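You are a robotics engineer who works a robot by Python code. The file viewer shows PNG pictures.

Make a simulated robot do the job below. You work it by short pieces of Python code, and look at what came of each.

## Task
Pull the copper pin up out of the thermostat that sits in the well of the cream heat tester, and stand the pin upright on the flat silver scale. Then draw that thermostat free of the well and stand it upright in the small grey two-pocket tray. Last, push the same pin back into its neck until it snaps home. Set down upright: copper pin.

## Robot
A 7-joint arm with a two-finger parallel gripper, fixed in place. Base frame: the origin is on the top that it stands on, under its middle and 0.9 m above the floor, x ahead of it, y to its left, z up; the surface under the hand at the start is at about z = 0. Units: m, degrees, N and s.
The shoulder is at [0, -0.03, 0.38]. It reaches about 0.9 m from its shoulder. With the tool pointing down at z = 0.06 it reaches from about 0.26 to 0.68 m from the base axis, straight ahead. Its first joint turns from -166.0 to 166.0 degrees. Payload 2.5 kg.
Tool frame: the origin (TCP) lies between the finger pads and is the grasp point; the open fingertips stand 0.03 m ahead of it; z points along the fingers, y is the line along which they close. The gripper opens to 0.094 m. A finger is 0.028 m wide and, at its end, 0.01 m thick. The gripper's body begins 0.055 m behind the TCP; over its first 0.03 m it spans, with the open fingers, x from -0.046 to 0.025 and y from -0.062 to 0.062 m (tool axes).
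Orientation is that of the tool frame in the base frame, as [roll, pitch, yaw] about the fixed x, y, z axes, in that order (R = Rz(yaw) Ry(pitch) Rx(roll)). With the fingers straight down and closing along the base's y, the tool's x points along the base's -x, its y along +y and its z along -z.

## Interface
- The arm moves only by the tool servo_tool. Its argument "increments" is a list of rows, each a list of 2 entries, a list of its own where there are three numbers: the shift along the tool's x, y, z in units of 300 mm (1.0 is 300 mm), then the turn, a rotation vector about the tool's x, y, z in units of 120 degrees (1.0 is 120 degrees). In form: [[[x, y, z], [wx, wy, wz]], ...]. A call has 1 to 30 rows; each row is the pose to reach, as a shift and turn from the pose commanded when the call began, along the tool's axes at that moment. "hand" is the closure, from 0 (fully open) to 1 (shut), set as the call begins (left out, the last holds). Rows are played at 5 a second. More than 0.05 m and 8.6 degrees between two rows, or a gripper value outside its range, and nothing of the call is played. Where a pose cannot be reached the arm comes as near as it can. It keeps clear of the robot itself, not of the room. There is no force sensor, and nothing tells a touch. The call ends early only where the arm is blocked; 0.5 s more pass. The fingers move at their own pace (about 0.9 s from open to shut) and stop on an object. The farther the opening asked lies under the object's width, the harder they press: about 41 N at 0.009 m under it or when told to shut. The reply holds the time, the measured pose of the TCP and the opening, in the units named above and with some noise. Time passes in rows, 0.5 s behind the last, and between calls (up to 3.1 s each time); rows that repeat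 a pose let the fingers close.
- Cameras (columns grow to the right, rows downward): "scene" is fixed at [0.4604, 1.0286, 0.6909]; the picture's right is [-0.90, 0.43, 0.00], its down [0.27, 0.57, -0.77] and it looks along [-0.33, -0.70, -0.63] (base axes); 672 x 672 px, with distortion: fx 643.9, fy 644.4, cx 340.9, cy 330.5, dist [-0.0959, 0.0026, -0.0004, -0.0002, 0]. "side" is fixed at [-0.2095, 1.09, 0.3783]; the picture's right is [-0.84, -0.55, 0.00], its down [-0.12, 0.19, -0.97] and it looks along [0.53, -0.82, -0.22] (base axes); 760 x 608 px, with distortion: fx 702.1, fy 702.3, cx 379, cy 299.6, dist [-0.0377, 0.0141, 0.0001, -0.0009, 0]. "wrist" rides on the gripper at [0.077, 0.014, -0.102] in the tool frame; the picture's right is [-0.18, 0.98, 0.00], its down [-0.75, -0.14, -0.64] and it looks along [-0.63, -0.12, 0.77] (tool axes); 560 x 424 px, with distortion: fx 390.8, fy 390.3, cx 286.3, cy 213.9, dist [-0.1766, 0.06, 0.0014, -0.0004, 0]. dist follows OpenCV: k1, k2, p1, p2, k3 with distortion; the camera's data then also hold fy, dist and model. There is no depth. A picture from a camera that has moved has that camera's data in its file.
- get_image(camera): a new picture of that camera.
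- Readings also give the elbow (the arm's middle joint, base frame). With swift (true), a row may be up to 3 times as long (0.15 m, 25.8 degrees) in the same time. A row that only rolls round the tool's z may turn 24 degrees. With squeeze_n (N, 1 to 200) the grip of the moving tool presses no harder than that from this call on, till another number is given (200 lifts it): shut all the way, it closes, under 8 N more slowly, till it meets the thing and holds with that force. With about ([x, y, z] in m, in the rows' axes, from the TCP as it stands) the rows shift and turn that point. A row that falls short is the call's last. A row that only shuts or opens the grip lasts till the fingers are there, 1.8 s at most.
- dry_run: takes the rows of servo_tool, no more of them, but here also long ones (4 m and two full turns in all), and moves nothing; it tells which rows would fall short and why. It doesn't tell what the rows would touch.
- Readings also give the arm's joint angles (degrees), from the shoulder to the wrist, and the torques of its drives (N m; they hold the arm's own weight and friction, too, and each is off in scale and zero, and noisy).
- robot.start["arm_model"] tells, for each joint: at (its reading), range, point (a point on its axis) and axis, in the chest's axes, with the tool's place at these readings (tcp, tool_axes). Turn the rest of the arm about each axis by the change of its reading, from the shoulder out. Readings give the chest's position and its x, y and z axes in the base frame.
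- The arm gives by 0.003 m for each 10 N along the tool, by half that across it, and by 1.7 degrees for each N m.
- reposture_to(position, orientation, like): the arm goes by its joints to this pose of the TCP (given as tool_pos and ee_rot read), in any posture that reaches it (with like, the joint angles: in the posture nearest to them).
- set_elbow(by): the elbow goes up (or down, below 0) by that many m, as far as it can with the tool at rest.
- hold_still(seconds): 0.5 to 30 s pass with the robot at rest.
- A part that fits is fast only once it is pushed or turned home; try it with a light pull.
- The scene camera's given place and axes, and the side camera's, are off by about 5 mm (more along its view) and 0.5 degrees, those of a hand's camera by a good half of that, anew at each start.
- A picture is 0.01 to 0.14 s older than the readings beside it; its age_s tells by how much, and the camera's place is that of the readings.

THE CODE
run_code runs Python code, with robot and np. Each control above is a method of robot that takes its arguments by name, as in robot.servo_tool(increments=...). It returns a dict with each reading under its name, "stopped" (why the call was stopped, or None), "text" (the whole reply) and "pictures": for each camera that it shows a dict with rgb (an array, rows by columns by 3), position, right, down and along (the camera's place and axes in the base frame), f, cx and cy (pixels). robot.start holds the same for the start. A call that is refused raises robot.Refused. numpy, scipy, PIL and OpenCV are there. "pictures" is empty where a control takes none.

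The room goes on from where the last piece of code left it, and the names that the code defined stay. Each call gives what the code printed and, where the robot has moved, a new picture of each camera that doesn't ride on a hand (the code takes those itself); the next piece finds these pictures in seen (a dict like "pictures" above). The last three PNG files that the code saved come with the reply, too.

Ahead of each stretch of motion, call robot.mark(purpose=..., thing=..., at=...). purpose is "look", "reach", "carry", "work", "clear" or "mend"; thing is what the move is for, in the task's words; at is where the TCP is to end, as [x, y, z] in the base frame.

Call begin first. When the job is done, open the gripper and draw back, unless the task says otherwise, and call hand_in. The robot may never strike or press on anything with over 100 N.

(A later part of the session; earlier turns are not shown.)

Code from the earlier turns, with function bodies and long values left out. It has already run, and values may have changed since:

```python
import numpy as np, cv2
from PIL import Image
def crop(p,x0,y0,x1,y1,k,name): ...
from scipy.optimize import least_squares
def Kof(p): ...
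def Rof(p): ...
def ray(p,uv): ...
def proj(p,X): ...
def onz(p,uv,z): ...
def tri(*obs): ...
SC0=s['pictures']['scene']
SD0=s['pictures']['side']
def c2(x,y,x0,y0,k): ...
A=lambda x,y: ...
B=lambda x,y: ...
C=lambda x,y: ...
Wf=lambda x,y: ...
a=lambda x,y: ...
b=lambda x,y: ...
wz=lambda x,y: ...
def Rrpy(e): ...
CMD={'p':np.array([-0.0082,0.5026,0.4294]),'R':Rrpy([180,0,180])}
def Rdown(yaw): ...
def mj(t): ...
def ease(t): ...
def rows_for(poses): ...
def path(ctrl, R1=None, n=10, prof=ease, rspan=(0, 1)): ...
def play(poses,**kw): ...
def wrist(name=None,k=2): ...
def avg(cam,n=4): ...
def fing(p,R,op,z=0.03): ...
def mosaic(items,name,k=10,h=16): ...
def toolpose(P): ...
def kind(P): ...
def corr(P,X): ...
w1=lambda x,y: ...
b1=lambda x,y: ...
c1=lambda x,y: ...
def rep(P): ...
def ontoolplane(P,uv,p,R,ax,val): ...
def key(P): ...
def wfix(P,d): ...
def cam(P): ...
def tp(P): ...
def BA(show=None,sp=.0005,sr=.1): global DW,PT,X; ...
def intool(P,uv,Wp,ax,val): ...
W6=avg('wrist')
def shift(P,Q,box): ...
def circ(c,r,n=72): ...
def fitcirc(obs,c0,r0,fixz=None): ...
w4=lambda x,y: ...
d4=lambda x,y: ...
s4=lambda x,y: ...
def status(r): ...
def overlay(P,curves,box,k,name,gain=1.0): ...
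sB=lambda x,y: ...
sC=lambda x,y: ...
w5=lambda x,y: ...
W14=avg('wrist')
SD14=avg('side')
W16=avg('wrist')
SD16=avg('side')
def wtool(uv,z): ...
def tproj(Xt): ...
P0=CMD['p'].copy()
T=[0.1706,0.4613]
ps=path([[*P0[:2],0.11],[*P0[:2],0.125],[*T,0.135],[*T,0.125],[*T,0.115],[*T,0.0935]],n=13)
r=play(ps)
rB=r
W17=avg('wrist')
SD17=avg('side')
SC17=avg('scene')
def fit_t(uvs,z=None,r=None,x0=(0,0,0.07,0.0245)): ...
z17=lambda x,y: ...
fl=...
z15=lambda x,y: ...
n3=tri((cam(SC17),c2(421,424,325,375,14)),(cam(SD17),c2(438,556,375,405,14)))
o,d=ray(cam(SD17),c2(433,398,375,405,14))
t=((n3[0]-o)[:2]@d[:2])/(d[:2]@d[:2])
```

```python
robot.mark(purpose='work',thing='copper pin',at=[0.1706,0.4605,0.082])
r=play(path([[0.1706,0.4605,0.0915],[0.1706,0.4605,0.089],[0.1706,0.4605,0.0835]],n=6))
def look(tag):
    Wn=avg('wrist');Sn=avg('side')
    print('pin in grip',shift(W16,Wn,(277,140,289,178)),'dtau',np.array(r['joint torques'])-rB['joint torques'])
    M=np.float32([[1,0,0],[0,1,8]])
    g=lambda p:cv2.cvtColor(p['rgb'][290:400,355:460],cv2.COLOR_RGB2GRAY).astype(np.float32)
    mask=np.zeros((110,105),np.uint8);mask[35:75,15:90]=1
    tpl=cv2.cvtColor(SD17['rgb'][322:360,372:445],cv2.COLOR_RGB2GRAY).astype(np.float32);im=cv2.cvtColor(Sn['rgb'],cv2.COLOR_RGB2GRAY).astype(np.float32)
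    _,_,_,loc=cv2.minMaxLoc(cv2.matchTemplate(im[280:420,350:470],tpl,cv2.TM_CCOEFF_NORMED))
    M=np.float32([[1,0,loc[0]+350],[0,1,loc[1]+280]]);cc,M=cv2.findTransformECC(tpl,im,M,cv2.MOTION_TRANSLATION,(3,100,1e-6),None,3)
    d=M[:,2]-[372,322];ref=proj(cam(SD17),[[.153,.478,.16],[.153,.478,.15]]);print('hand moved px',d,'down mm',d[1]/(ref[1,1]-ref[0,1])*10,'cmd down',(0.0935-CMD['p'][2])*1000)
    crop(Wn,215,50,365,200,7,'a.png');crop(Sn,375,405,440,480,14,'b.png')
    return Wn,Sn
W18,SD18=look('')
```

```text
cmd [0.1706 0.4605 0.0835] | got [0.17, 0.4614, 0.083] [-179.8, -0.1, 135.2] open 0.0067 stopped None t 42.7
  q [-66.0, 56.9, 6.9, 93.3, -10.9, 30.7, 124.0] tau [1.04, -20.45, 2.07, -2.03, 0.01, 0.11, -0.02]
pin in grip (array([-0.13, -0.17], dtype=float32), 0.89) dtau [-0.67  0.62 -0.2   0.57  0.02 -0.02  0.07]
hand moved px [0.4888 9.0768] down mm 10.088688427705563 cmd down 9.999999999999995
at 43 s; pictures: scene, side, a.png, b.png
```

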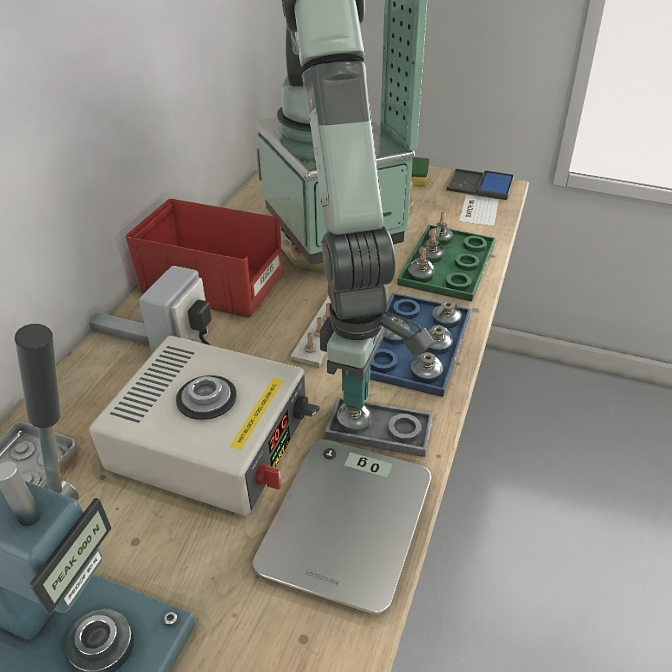

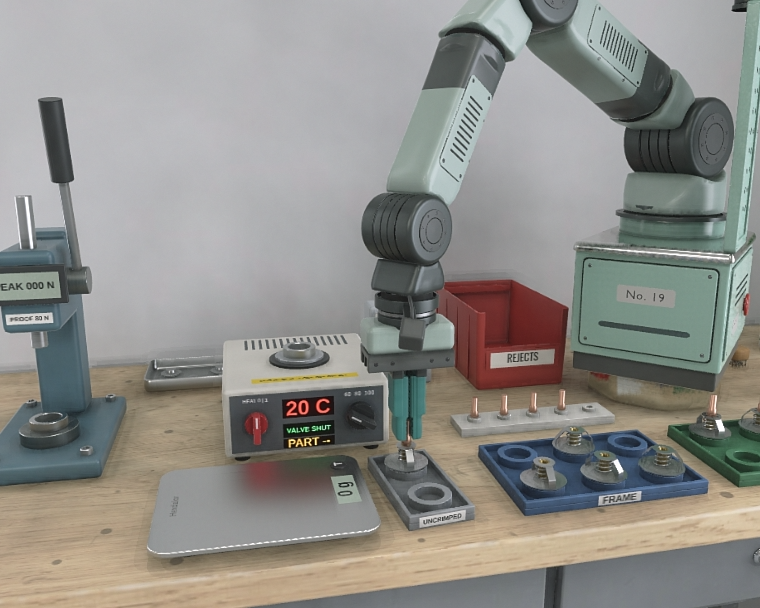

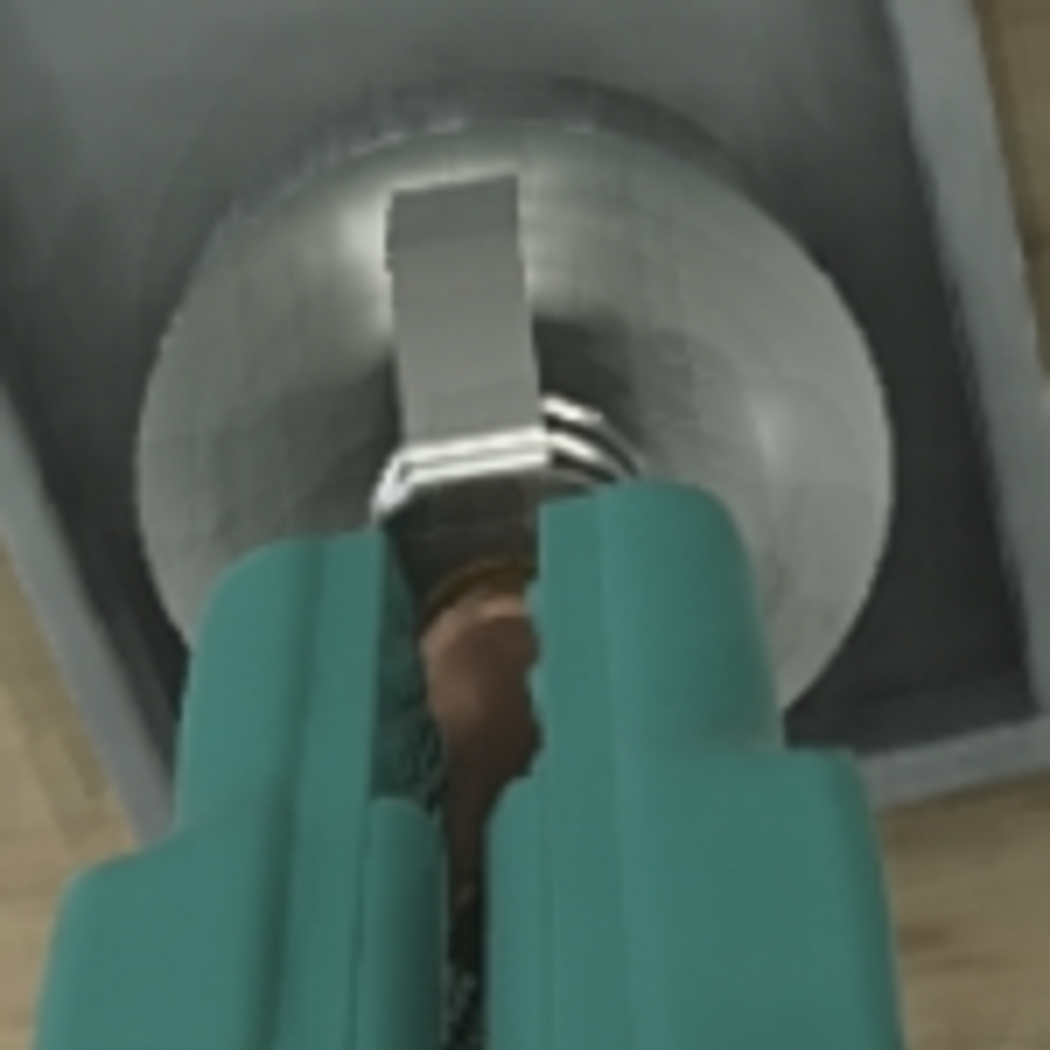

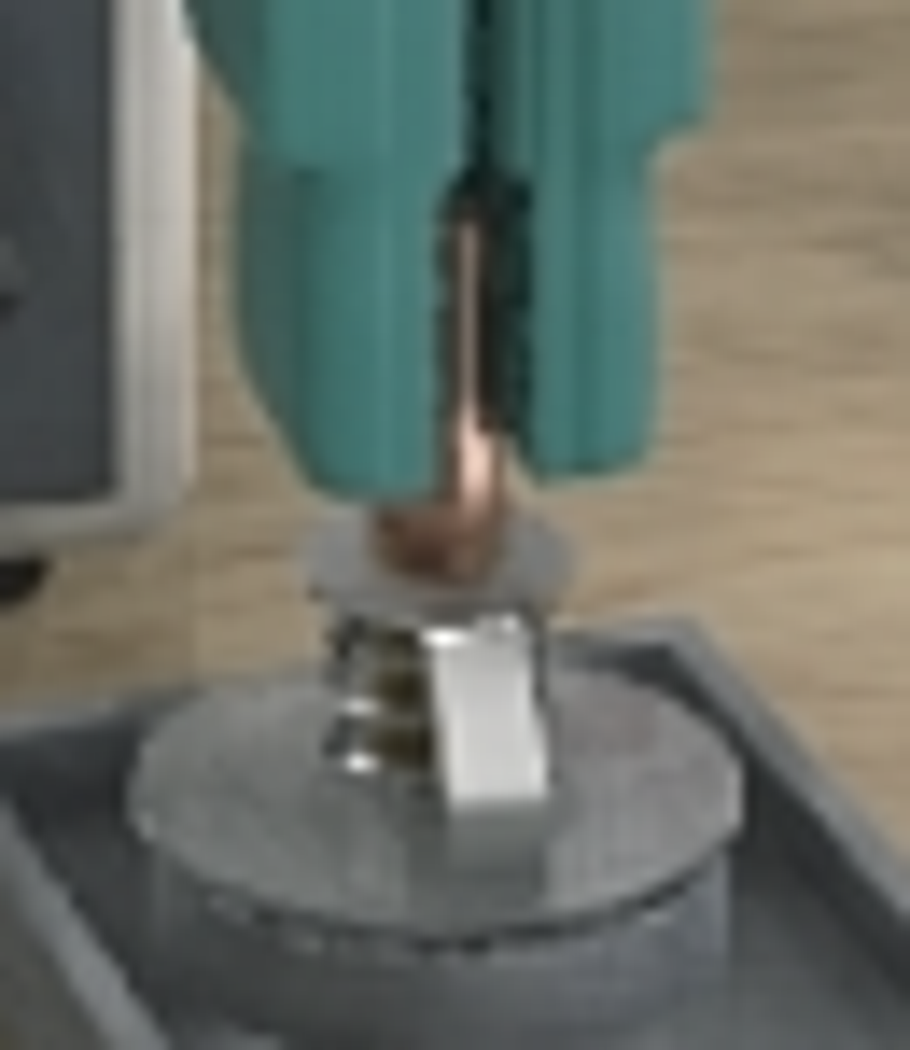

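```python
robot.mark(purpose='work',thing='copper pin',at=[0.1706,0.4605,0.080])
r=play(path([[0.1706,0.4605,0.0775]],n=5))
W19,SD19=look('')
```

```text
cmd [0.1706 0.4605 0.0775] | got [0.1709, 0.4605, 0.0809] [-179.6, -0.1, 135.1] open 0.0067 stopped None t 43.8
  q [-66.1, 57.2, 6.7, 93.2, -10.9, 30.5, 124.0] tau [1.3, -16.78, 1.92, -2.14, 0.02, -0.03, -0.23]
pin in grip (array([-0.18, -0.2 ], dtype=float32), 0.875) dtau [-0.41  4.29 -0.35  0.46  0.03 -0.16 -0.14]
hand moved px [ 1.0349 11.0902] down mm 12.326462161495089 cmd down 16.0
at 44 s; pictures: scene, side, a.png, b.png
```

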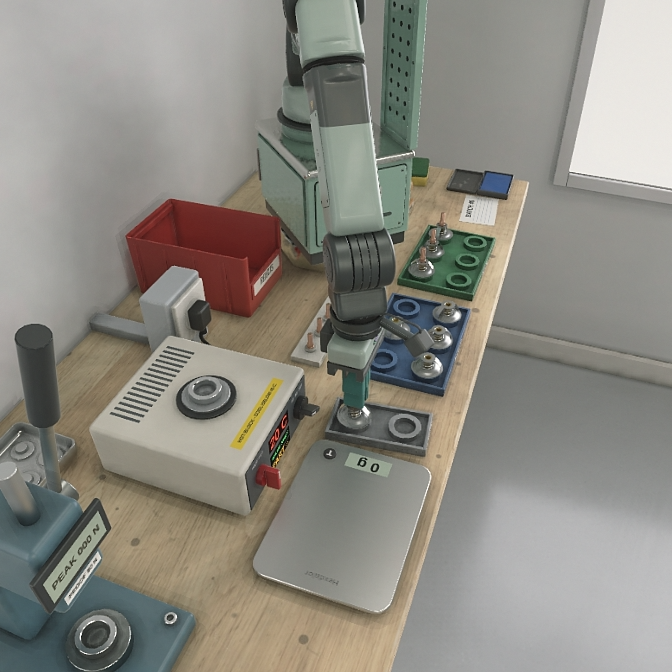

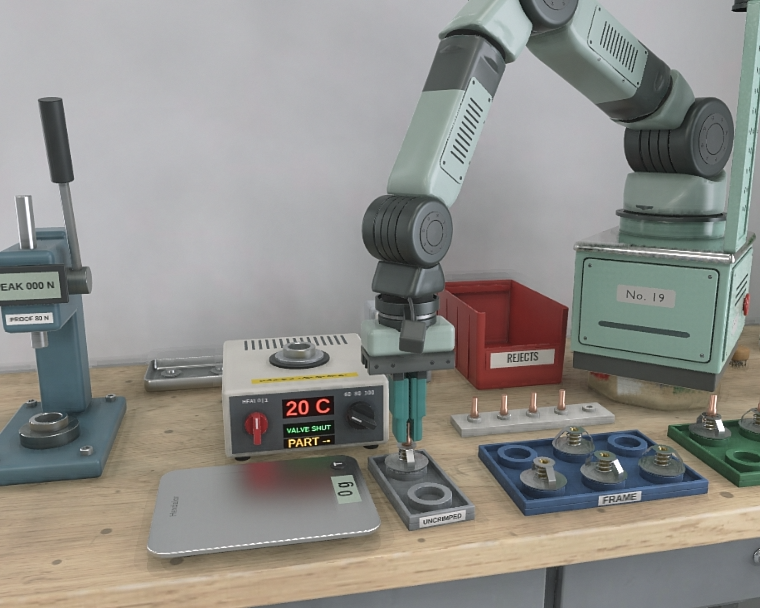

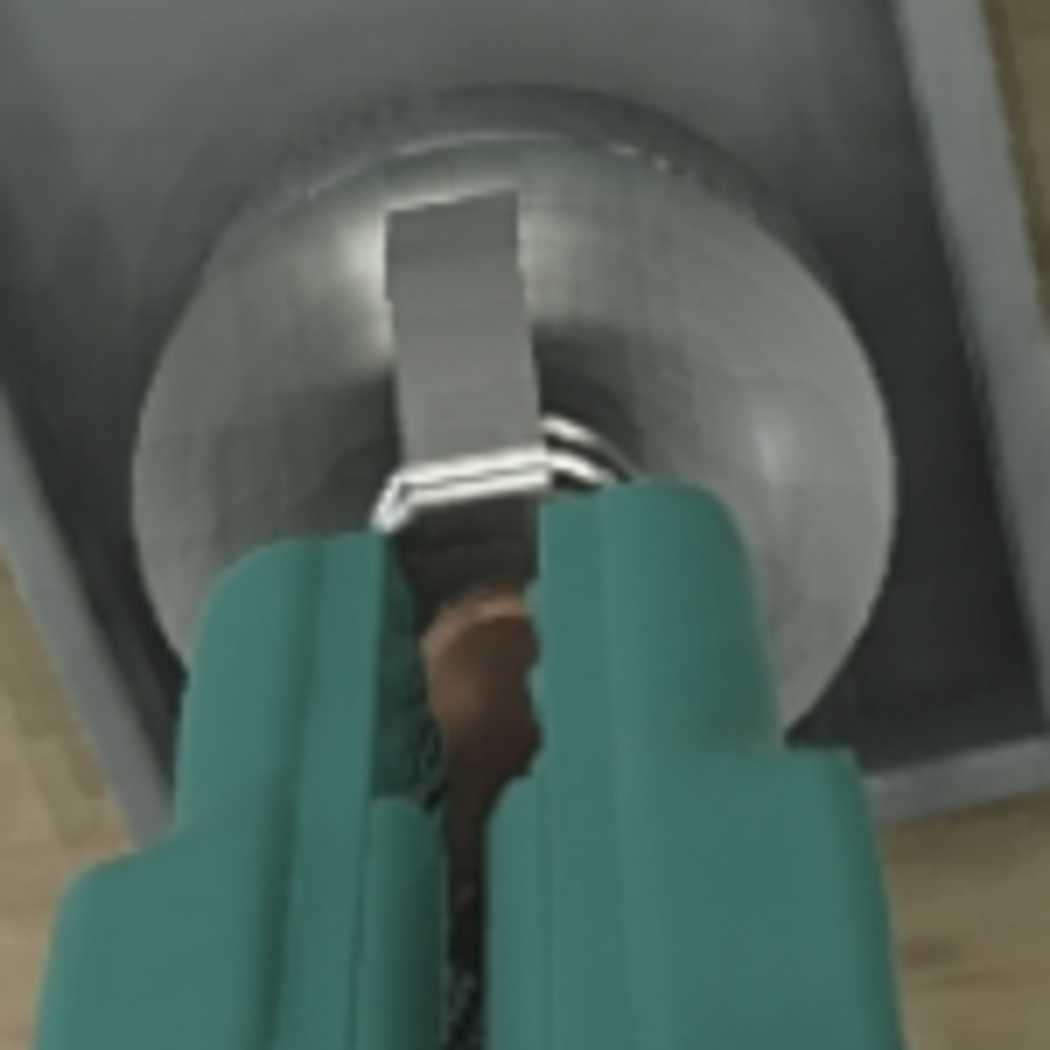

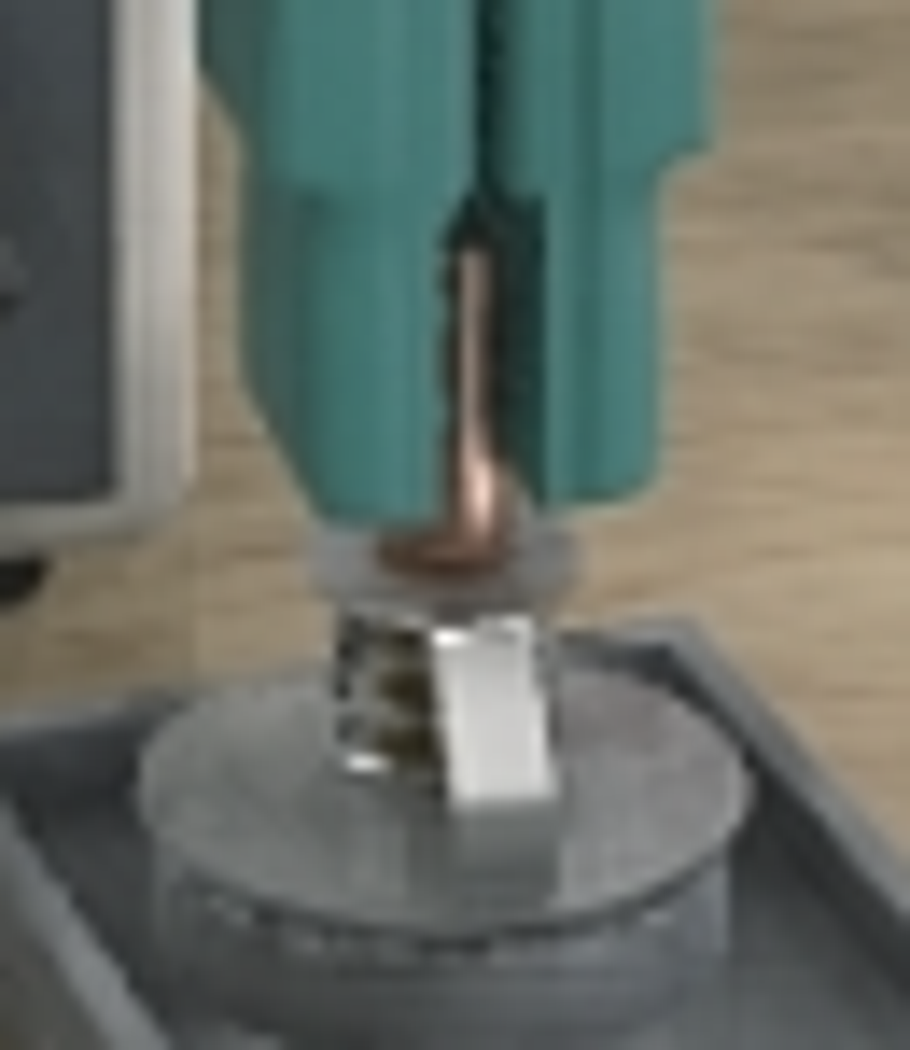

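```python
robot.mark(purpose='work',thing='copper pin',at=[0.1706,0.4605,0.080])
r=play(path([[0.1706,0.4607,0.0725]],n=4))
W20,SD20=look('')
```

```text
cmd [0.1706 0.4607 0.0725] | got [0.171, 0.4607, 0.0808] [-179.7, -0.1, 135.1] open 0.0067 stopped None t 44.7
  q [-66.2, 57.2, 6.6, 93.2, -10.9, 30.5, 124.1] tau [0.87, -12.33, 1.52, 0.01, 0.04, -0.53, -0.11]
pin in grip (array([-0.22, -0.17], dtype=float32), 0.879) dtau [-0.84  8.74 -0.75  2.61  0.05 -0.66 -0.02]
hand moved px [ 0.9666 11.2951] down mm 12.55426578413057 cmd down 21.000000000000004
at 45 s; pictures: scene, side, a.png, b.png
```

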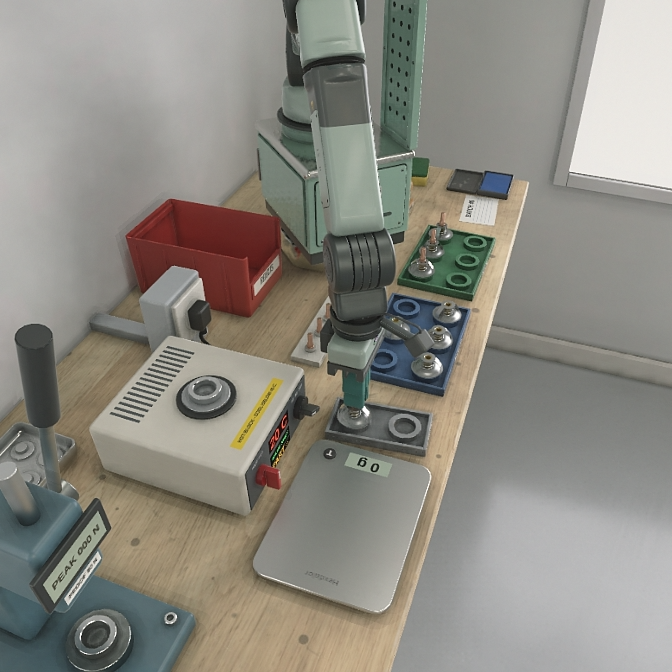

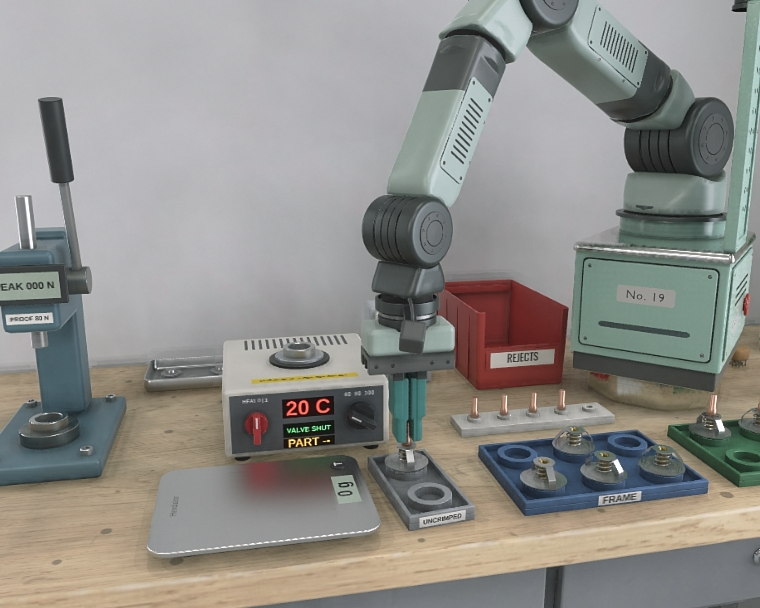

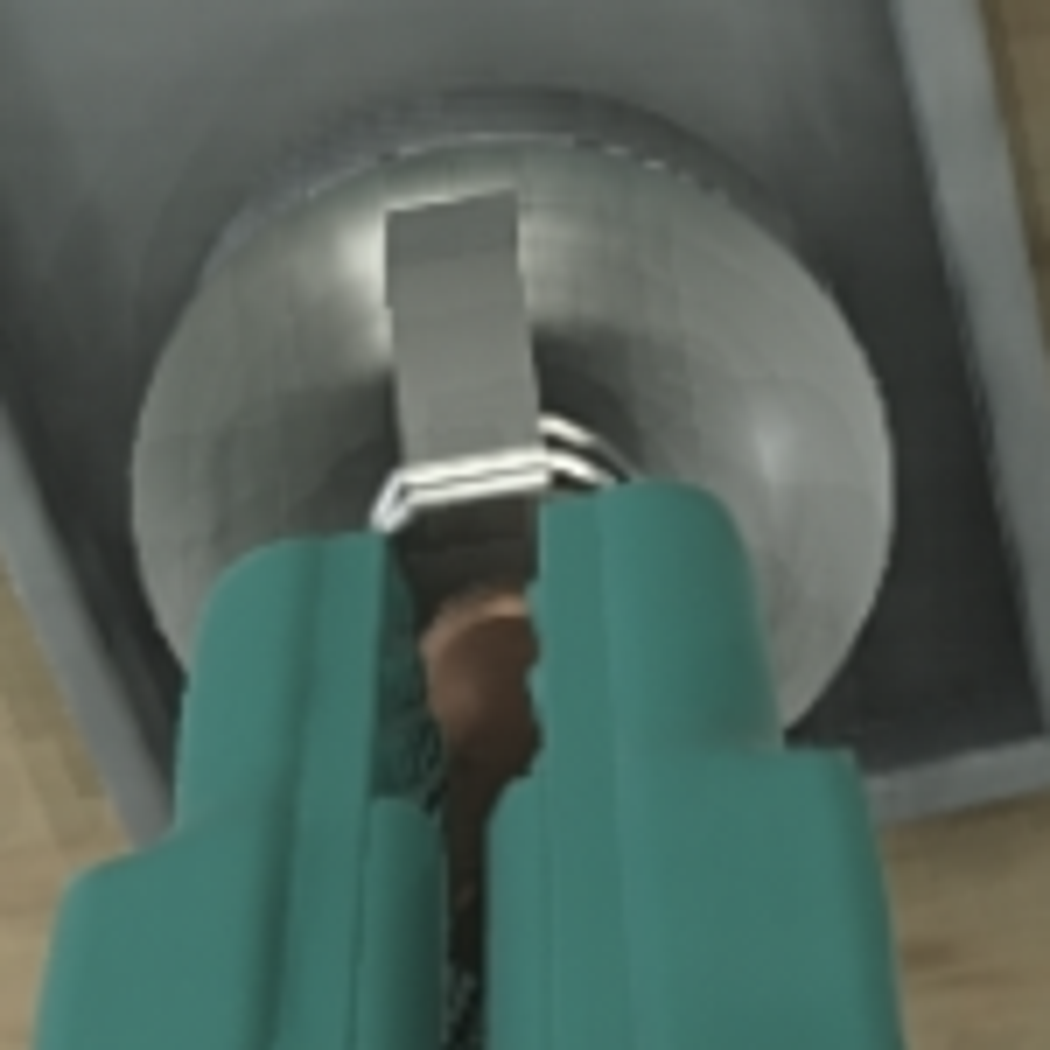

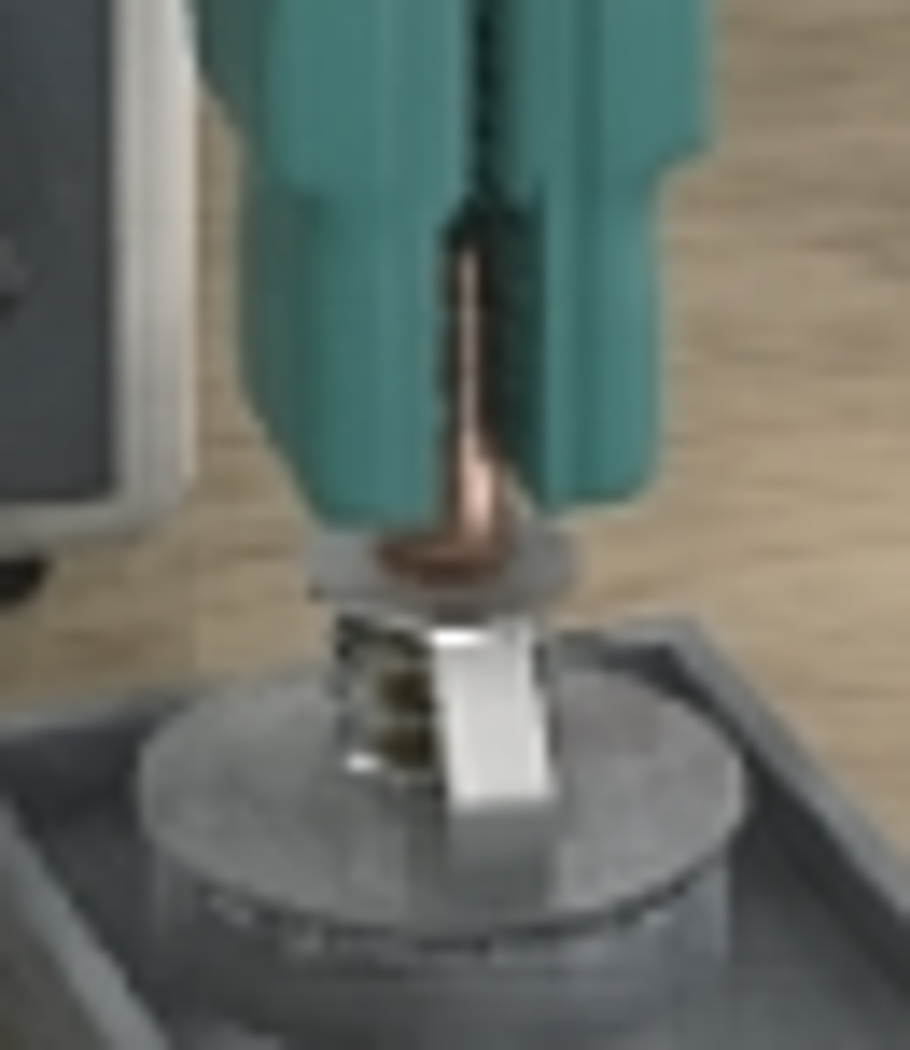

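```python
robot.mark(purpose='work',thing='copper pin',at=[0.1706,0.4605,0.085])
r=play(path([[0.1706,0.4607,0.0855]],n=6))
W21,SD21=look('')
print('thermostat vs hand (wrist px)',shift(W20,W21,(268,74,298,122)))
```

```text
cmd [0.1706 0.4607 0.0855] | got [0.1697, 0.4597, 0.0826] [-179.6, -0.2, 135.1] open 0.0067 stopped None t 46.1
  q [-65.6, 56.8, 7.5, 93.4, -11.9, 30.8, 124.8] tau [1.52, -21.28, 2.85, -3.0, -0.01, 0.35, -0.18]
pin in grip (array([-0.17, -0.14], dtype=float32), 0.886) dtau [-0.19 -0.21  0.58 -0.4   0.    0.22 -0.09]
hand moved px [1.496  8.7103] down mm 9.681280847080973 cmd down 7.999999999999993
thermostat vs hand (wrist px) (array([ 0.01, -0.  ], dtype=float32), 0.998)
at 46 s; pictures: scene, side, a.png, b.png
```

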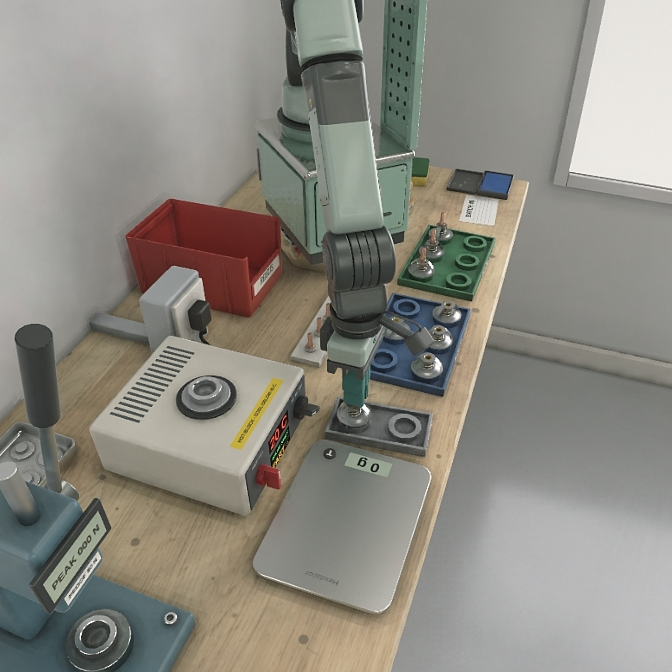

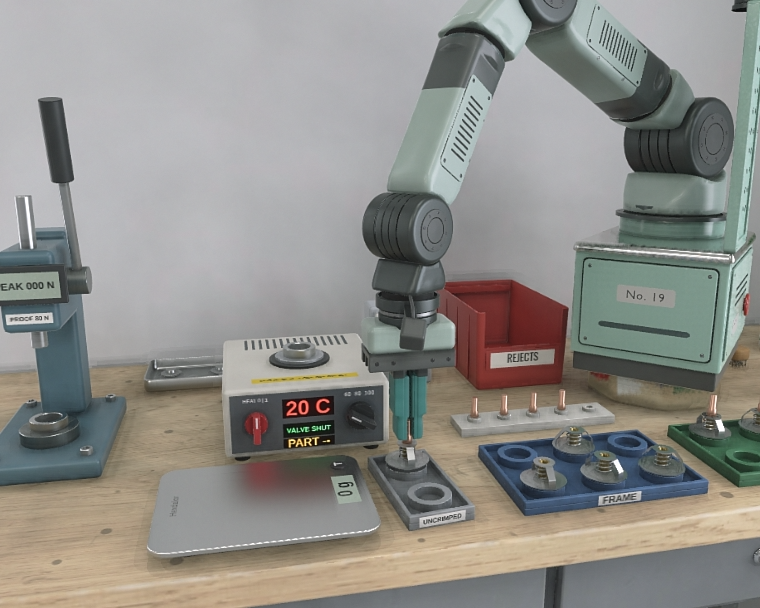

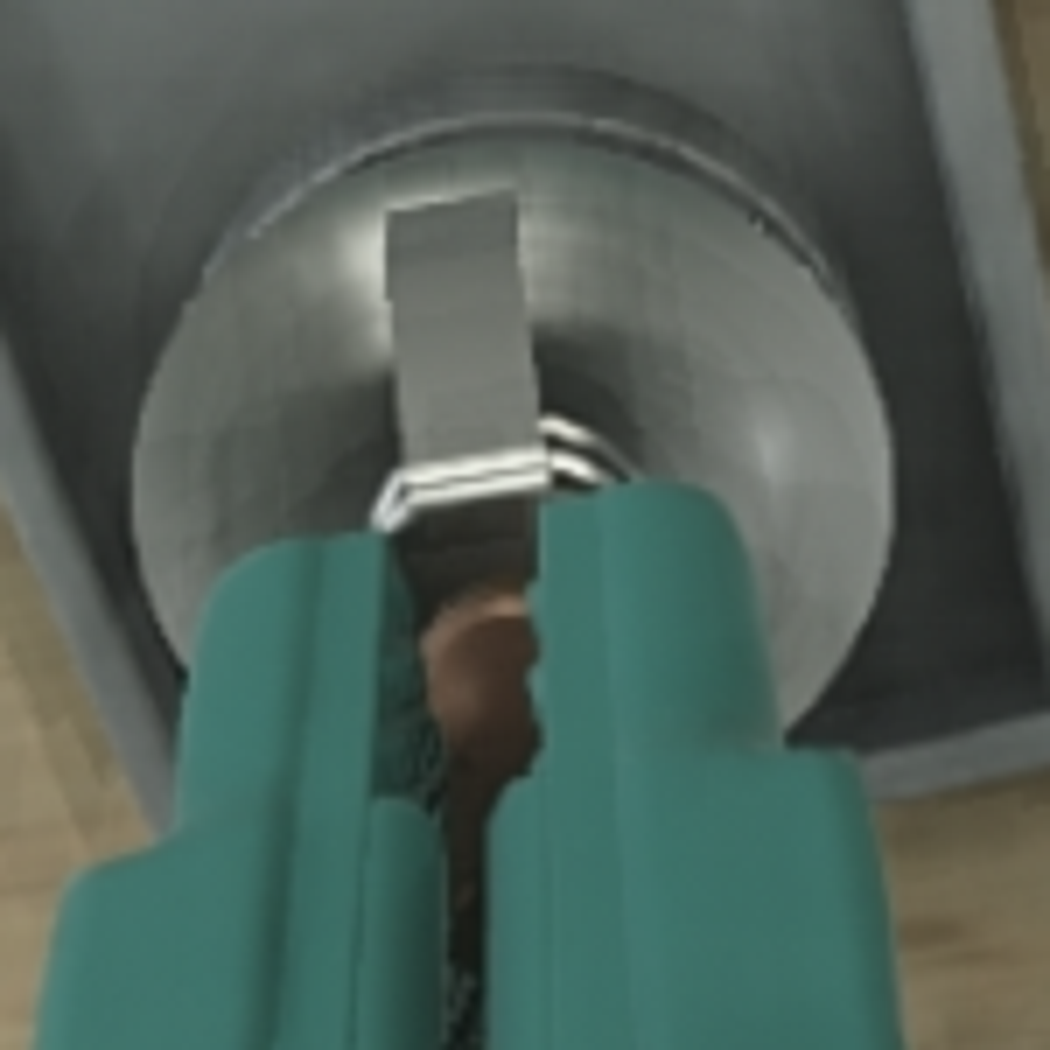

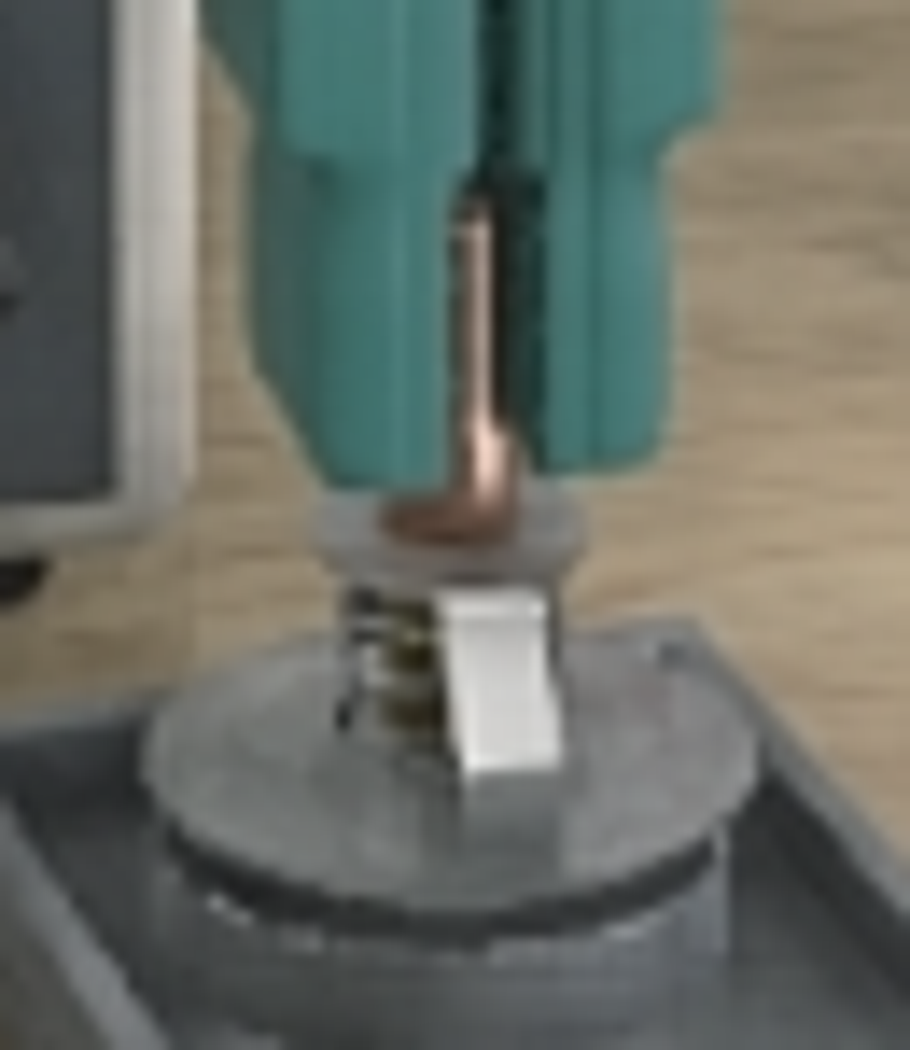

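```python
robot.mark(purpose='carry',thing='thermostat',at=[0.1708,0.4608,0.0805])
r=play(path([[0.1709,0.4611,0.0812]],n=3))
W22,SD22=look('')
robot.mark(purpose='clear',thing='copper pin',at=[0.17,0.46,0.21])
r=play([(CMD['p'],CMD['R'])],hand=0.6)
W23=avg('wrist');crop(W23,190,50,390,250,5,'c.png')
```

```text
cmd [0.1709 0.4611 0.0812] | got [0.1705, 0.4623, 0.0813] [-179.6, -0.2, 135.1] open 0.0067 stopped None t 46.9
  q [-65.7, 57.3, 7.4, 93.0, -11.9, 30.7, 124.8] tau [0.72, -21.07, 1.91, -2.93, 0.08, 0.08, -0.13]
pin in grip (array([-0.18, -0.16], dtype=float32), 0.879) dtau [-0.99  0.   -0.36 -0.33  0.09 -0.05 -0.04]
hand moved px [ 0.5227 10.873 ] down mm 12.085056803797546 cmd down 12.300000000000006
cmd [0.1709 0.4611 0.0812] | got [0.1705, 0.4622, 0.0813] [-179.6, -0.2, 135.1] open 0.0376 stopped None t 47.7
  q [-65.7, 57.3, 7.4, 93.0, -11.9, 30.7, 124.8] tau [1.14, -20.85, 2.45, -2.55, -0.02, 0.22, -0.13]
at 48 s; pictures: scene, side, a.png, b.png, c.png
```

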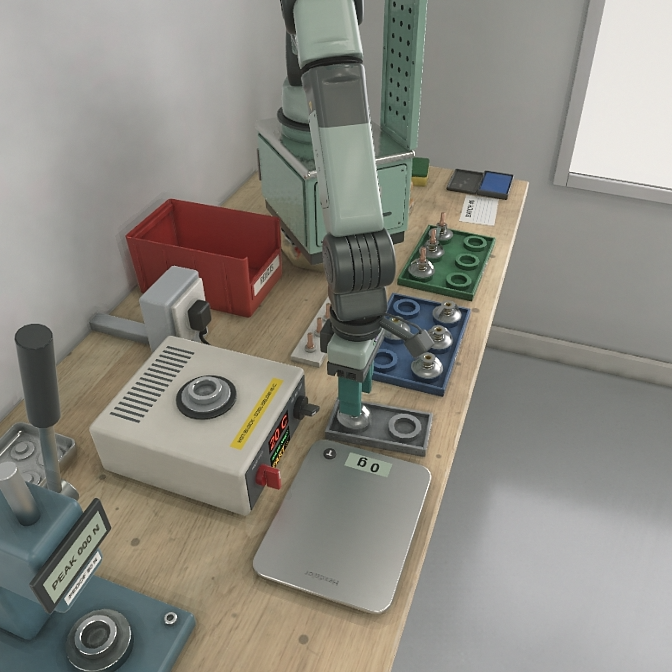

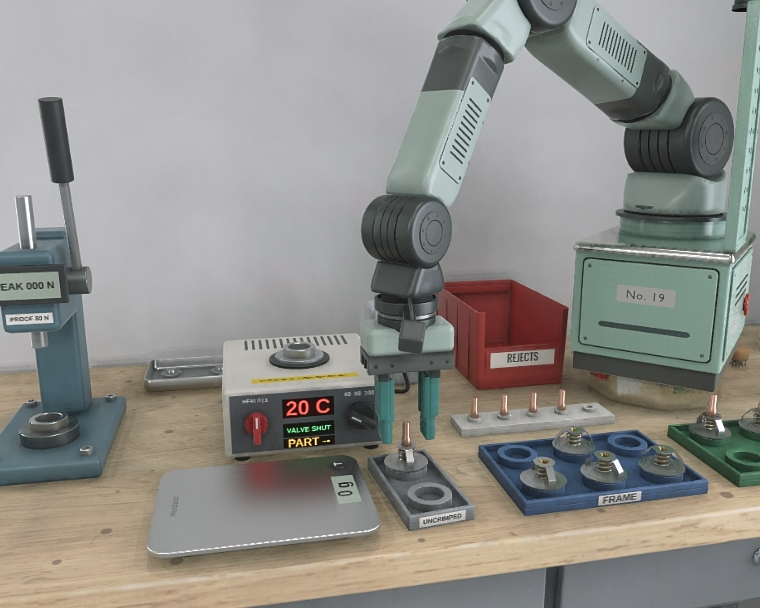

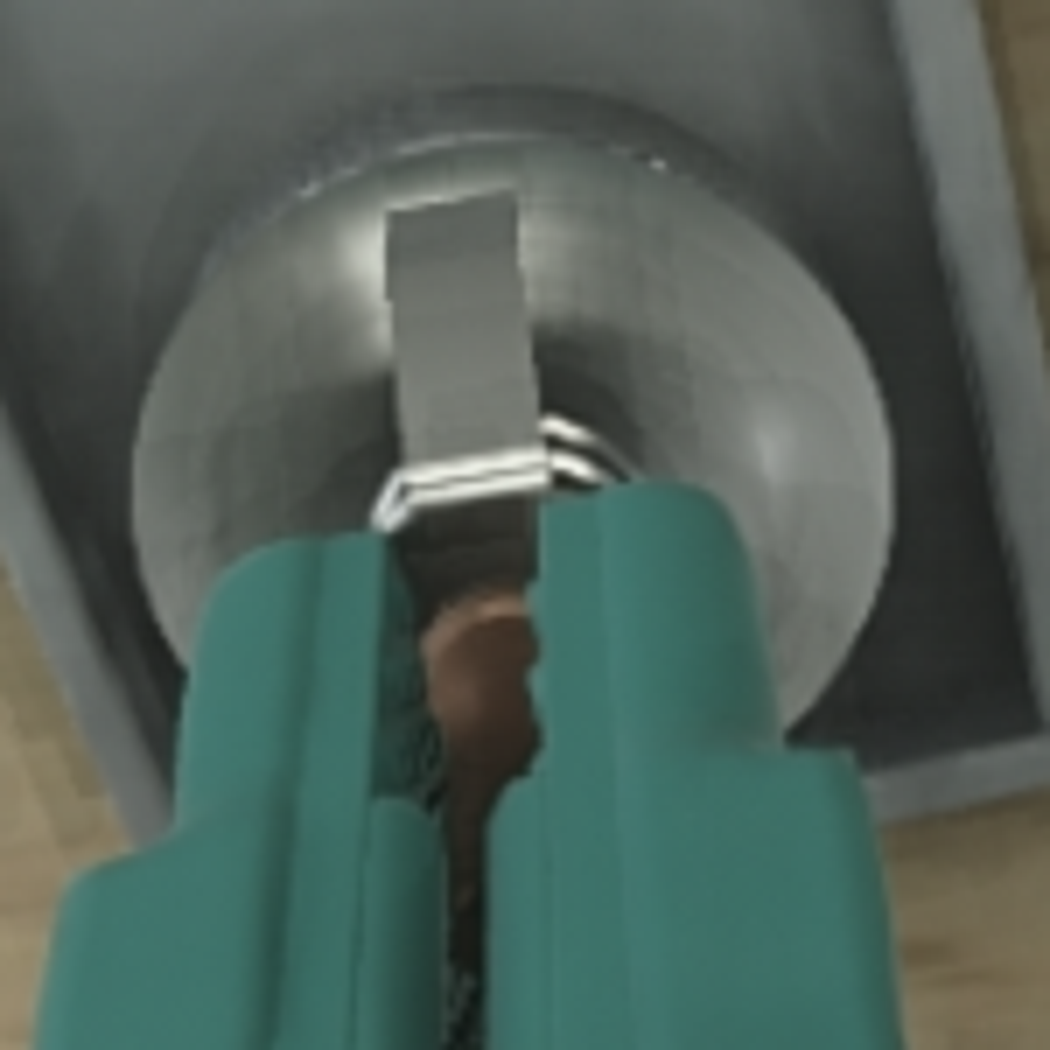

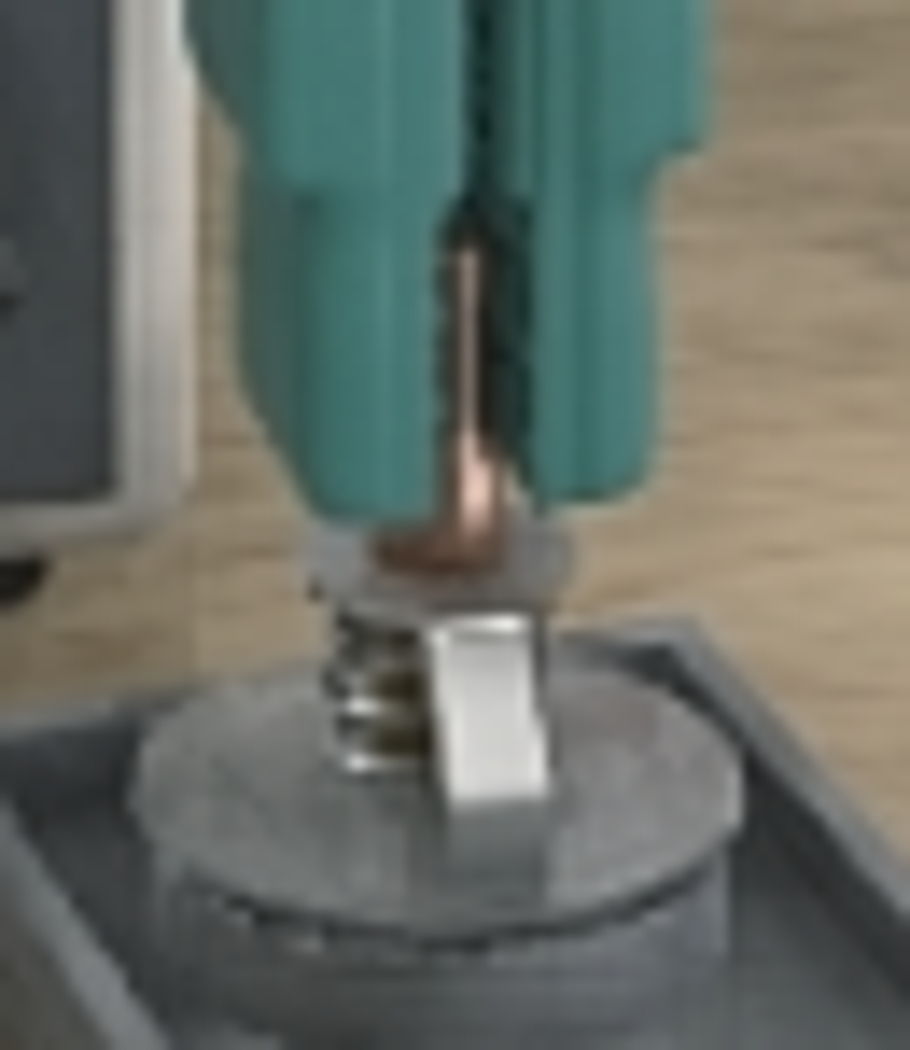

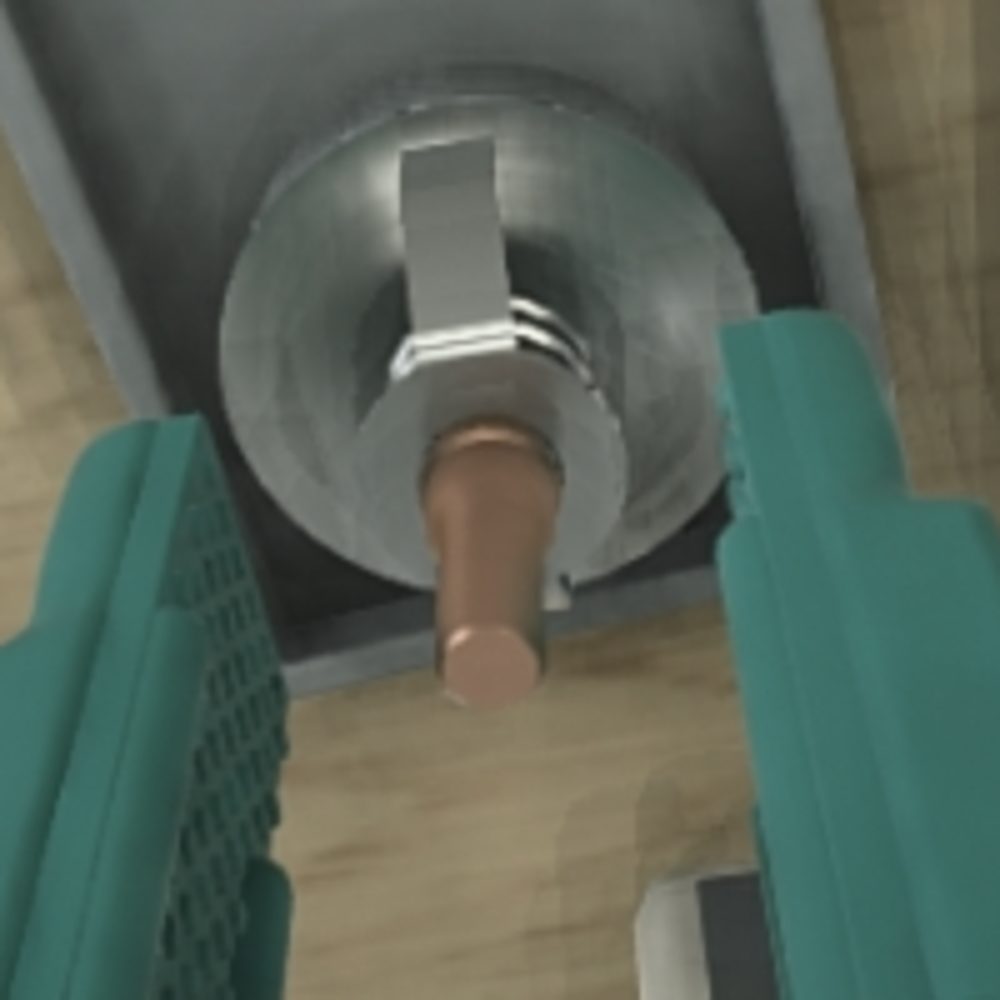

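```python
robot.mark(purpose='clear',thing='copper pin',at=[0.171,0.461,0.22])
r=play(path([[0.1709,0.4611,0.22]],n=8),hand=0.0)
W24=avg('wrist');SD24=avg('side');SC24=avg('scene')
crop(SD24,375,405,440,480,14,'a.png');crop(SC24,325,375,390,440,14,'b.png')
d1=np.abs(cv2.GaussianBlur(SC24['rgb'].astype(np.float32),(0,0),1)/SC24['rgb'][560:].mean()-cv2.GaussianBlur(SC0['rgb'].astype(np.float32),(0,0),1)/SC0['rgb'][560:].mean()).max(2)
d2=np.abs(cv2.GaussianBlur(SD24['rgb'].astype(np.float32),(0,0),1)/SD24['rgb'][540:].mean()-cv2.GaussianBlur(SD0['rgb'].astype(np.float32),(0,0),1)/SD0['rgb'][540:].mean()).max(2)
Image.fromarray(np.clip(np.hstack([d1[64:],d2])*500,0,255).astype(np.uint8)).save('c.png')
print('pin height now',wtool(c2(492,667,190,50,5),0.0134))
```

```text
cmd [0.1709 0.4611 0.22  ] | got [0.1699, 0.46, 0.2195] [-179.7, -0.2, 135.1] open 0.0935 stopped None t 49.6
  q [-63.4, 41.4, 10.6, 95.1, -9.7, 44.6, 123.1] tau [0.42, -18.9, 2.61, -4.03, 0.07, 0.35, -0.08]
pin height now [-0.002  -0.0002  0.0134]
at 50 s; pictures: scene, side, a.png, b.png, c.png
```

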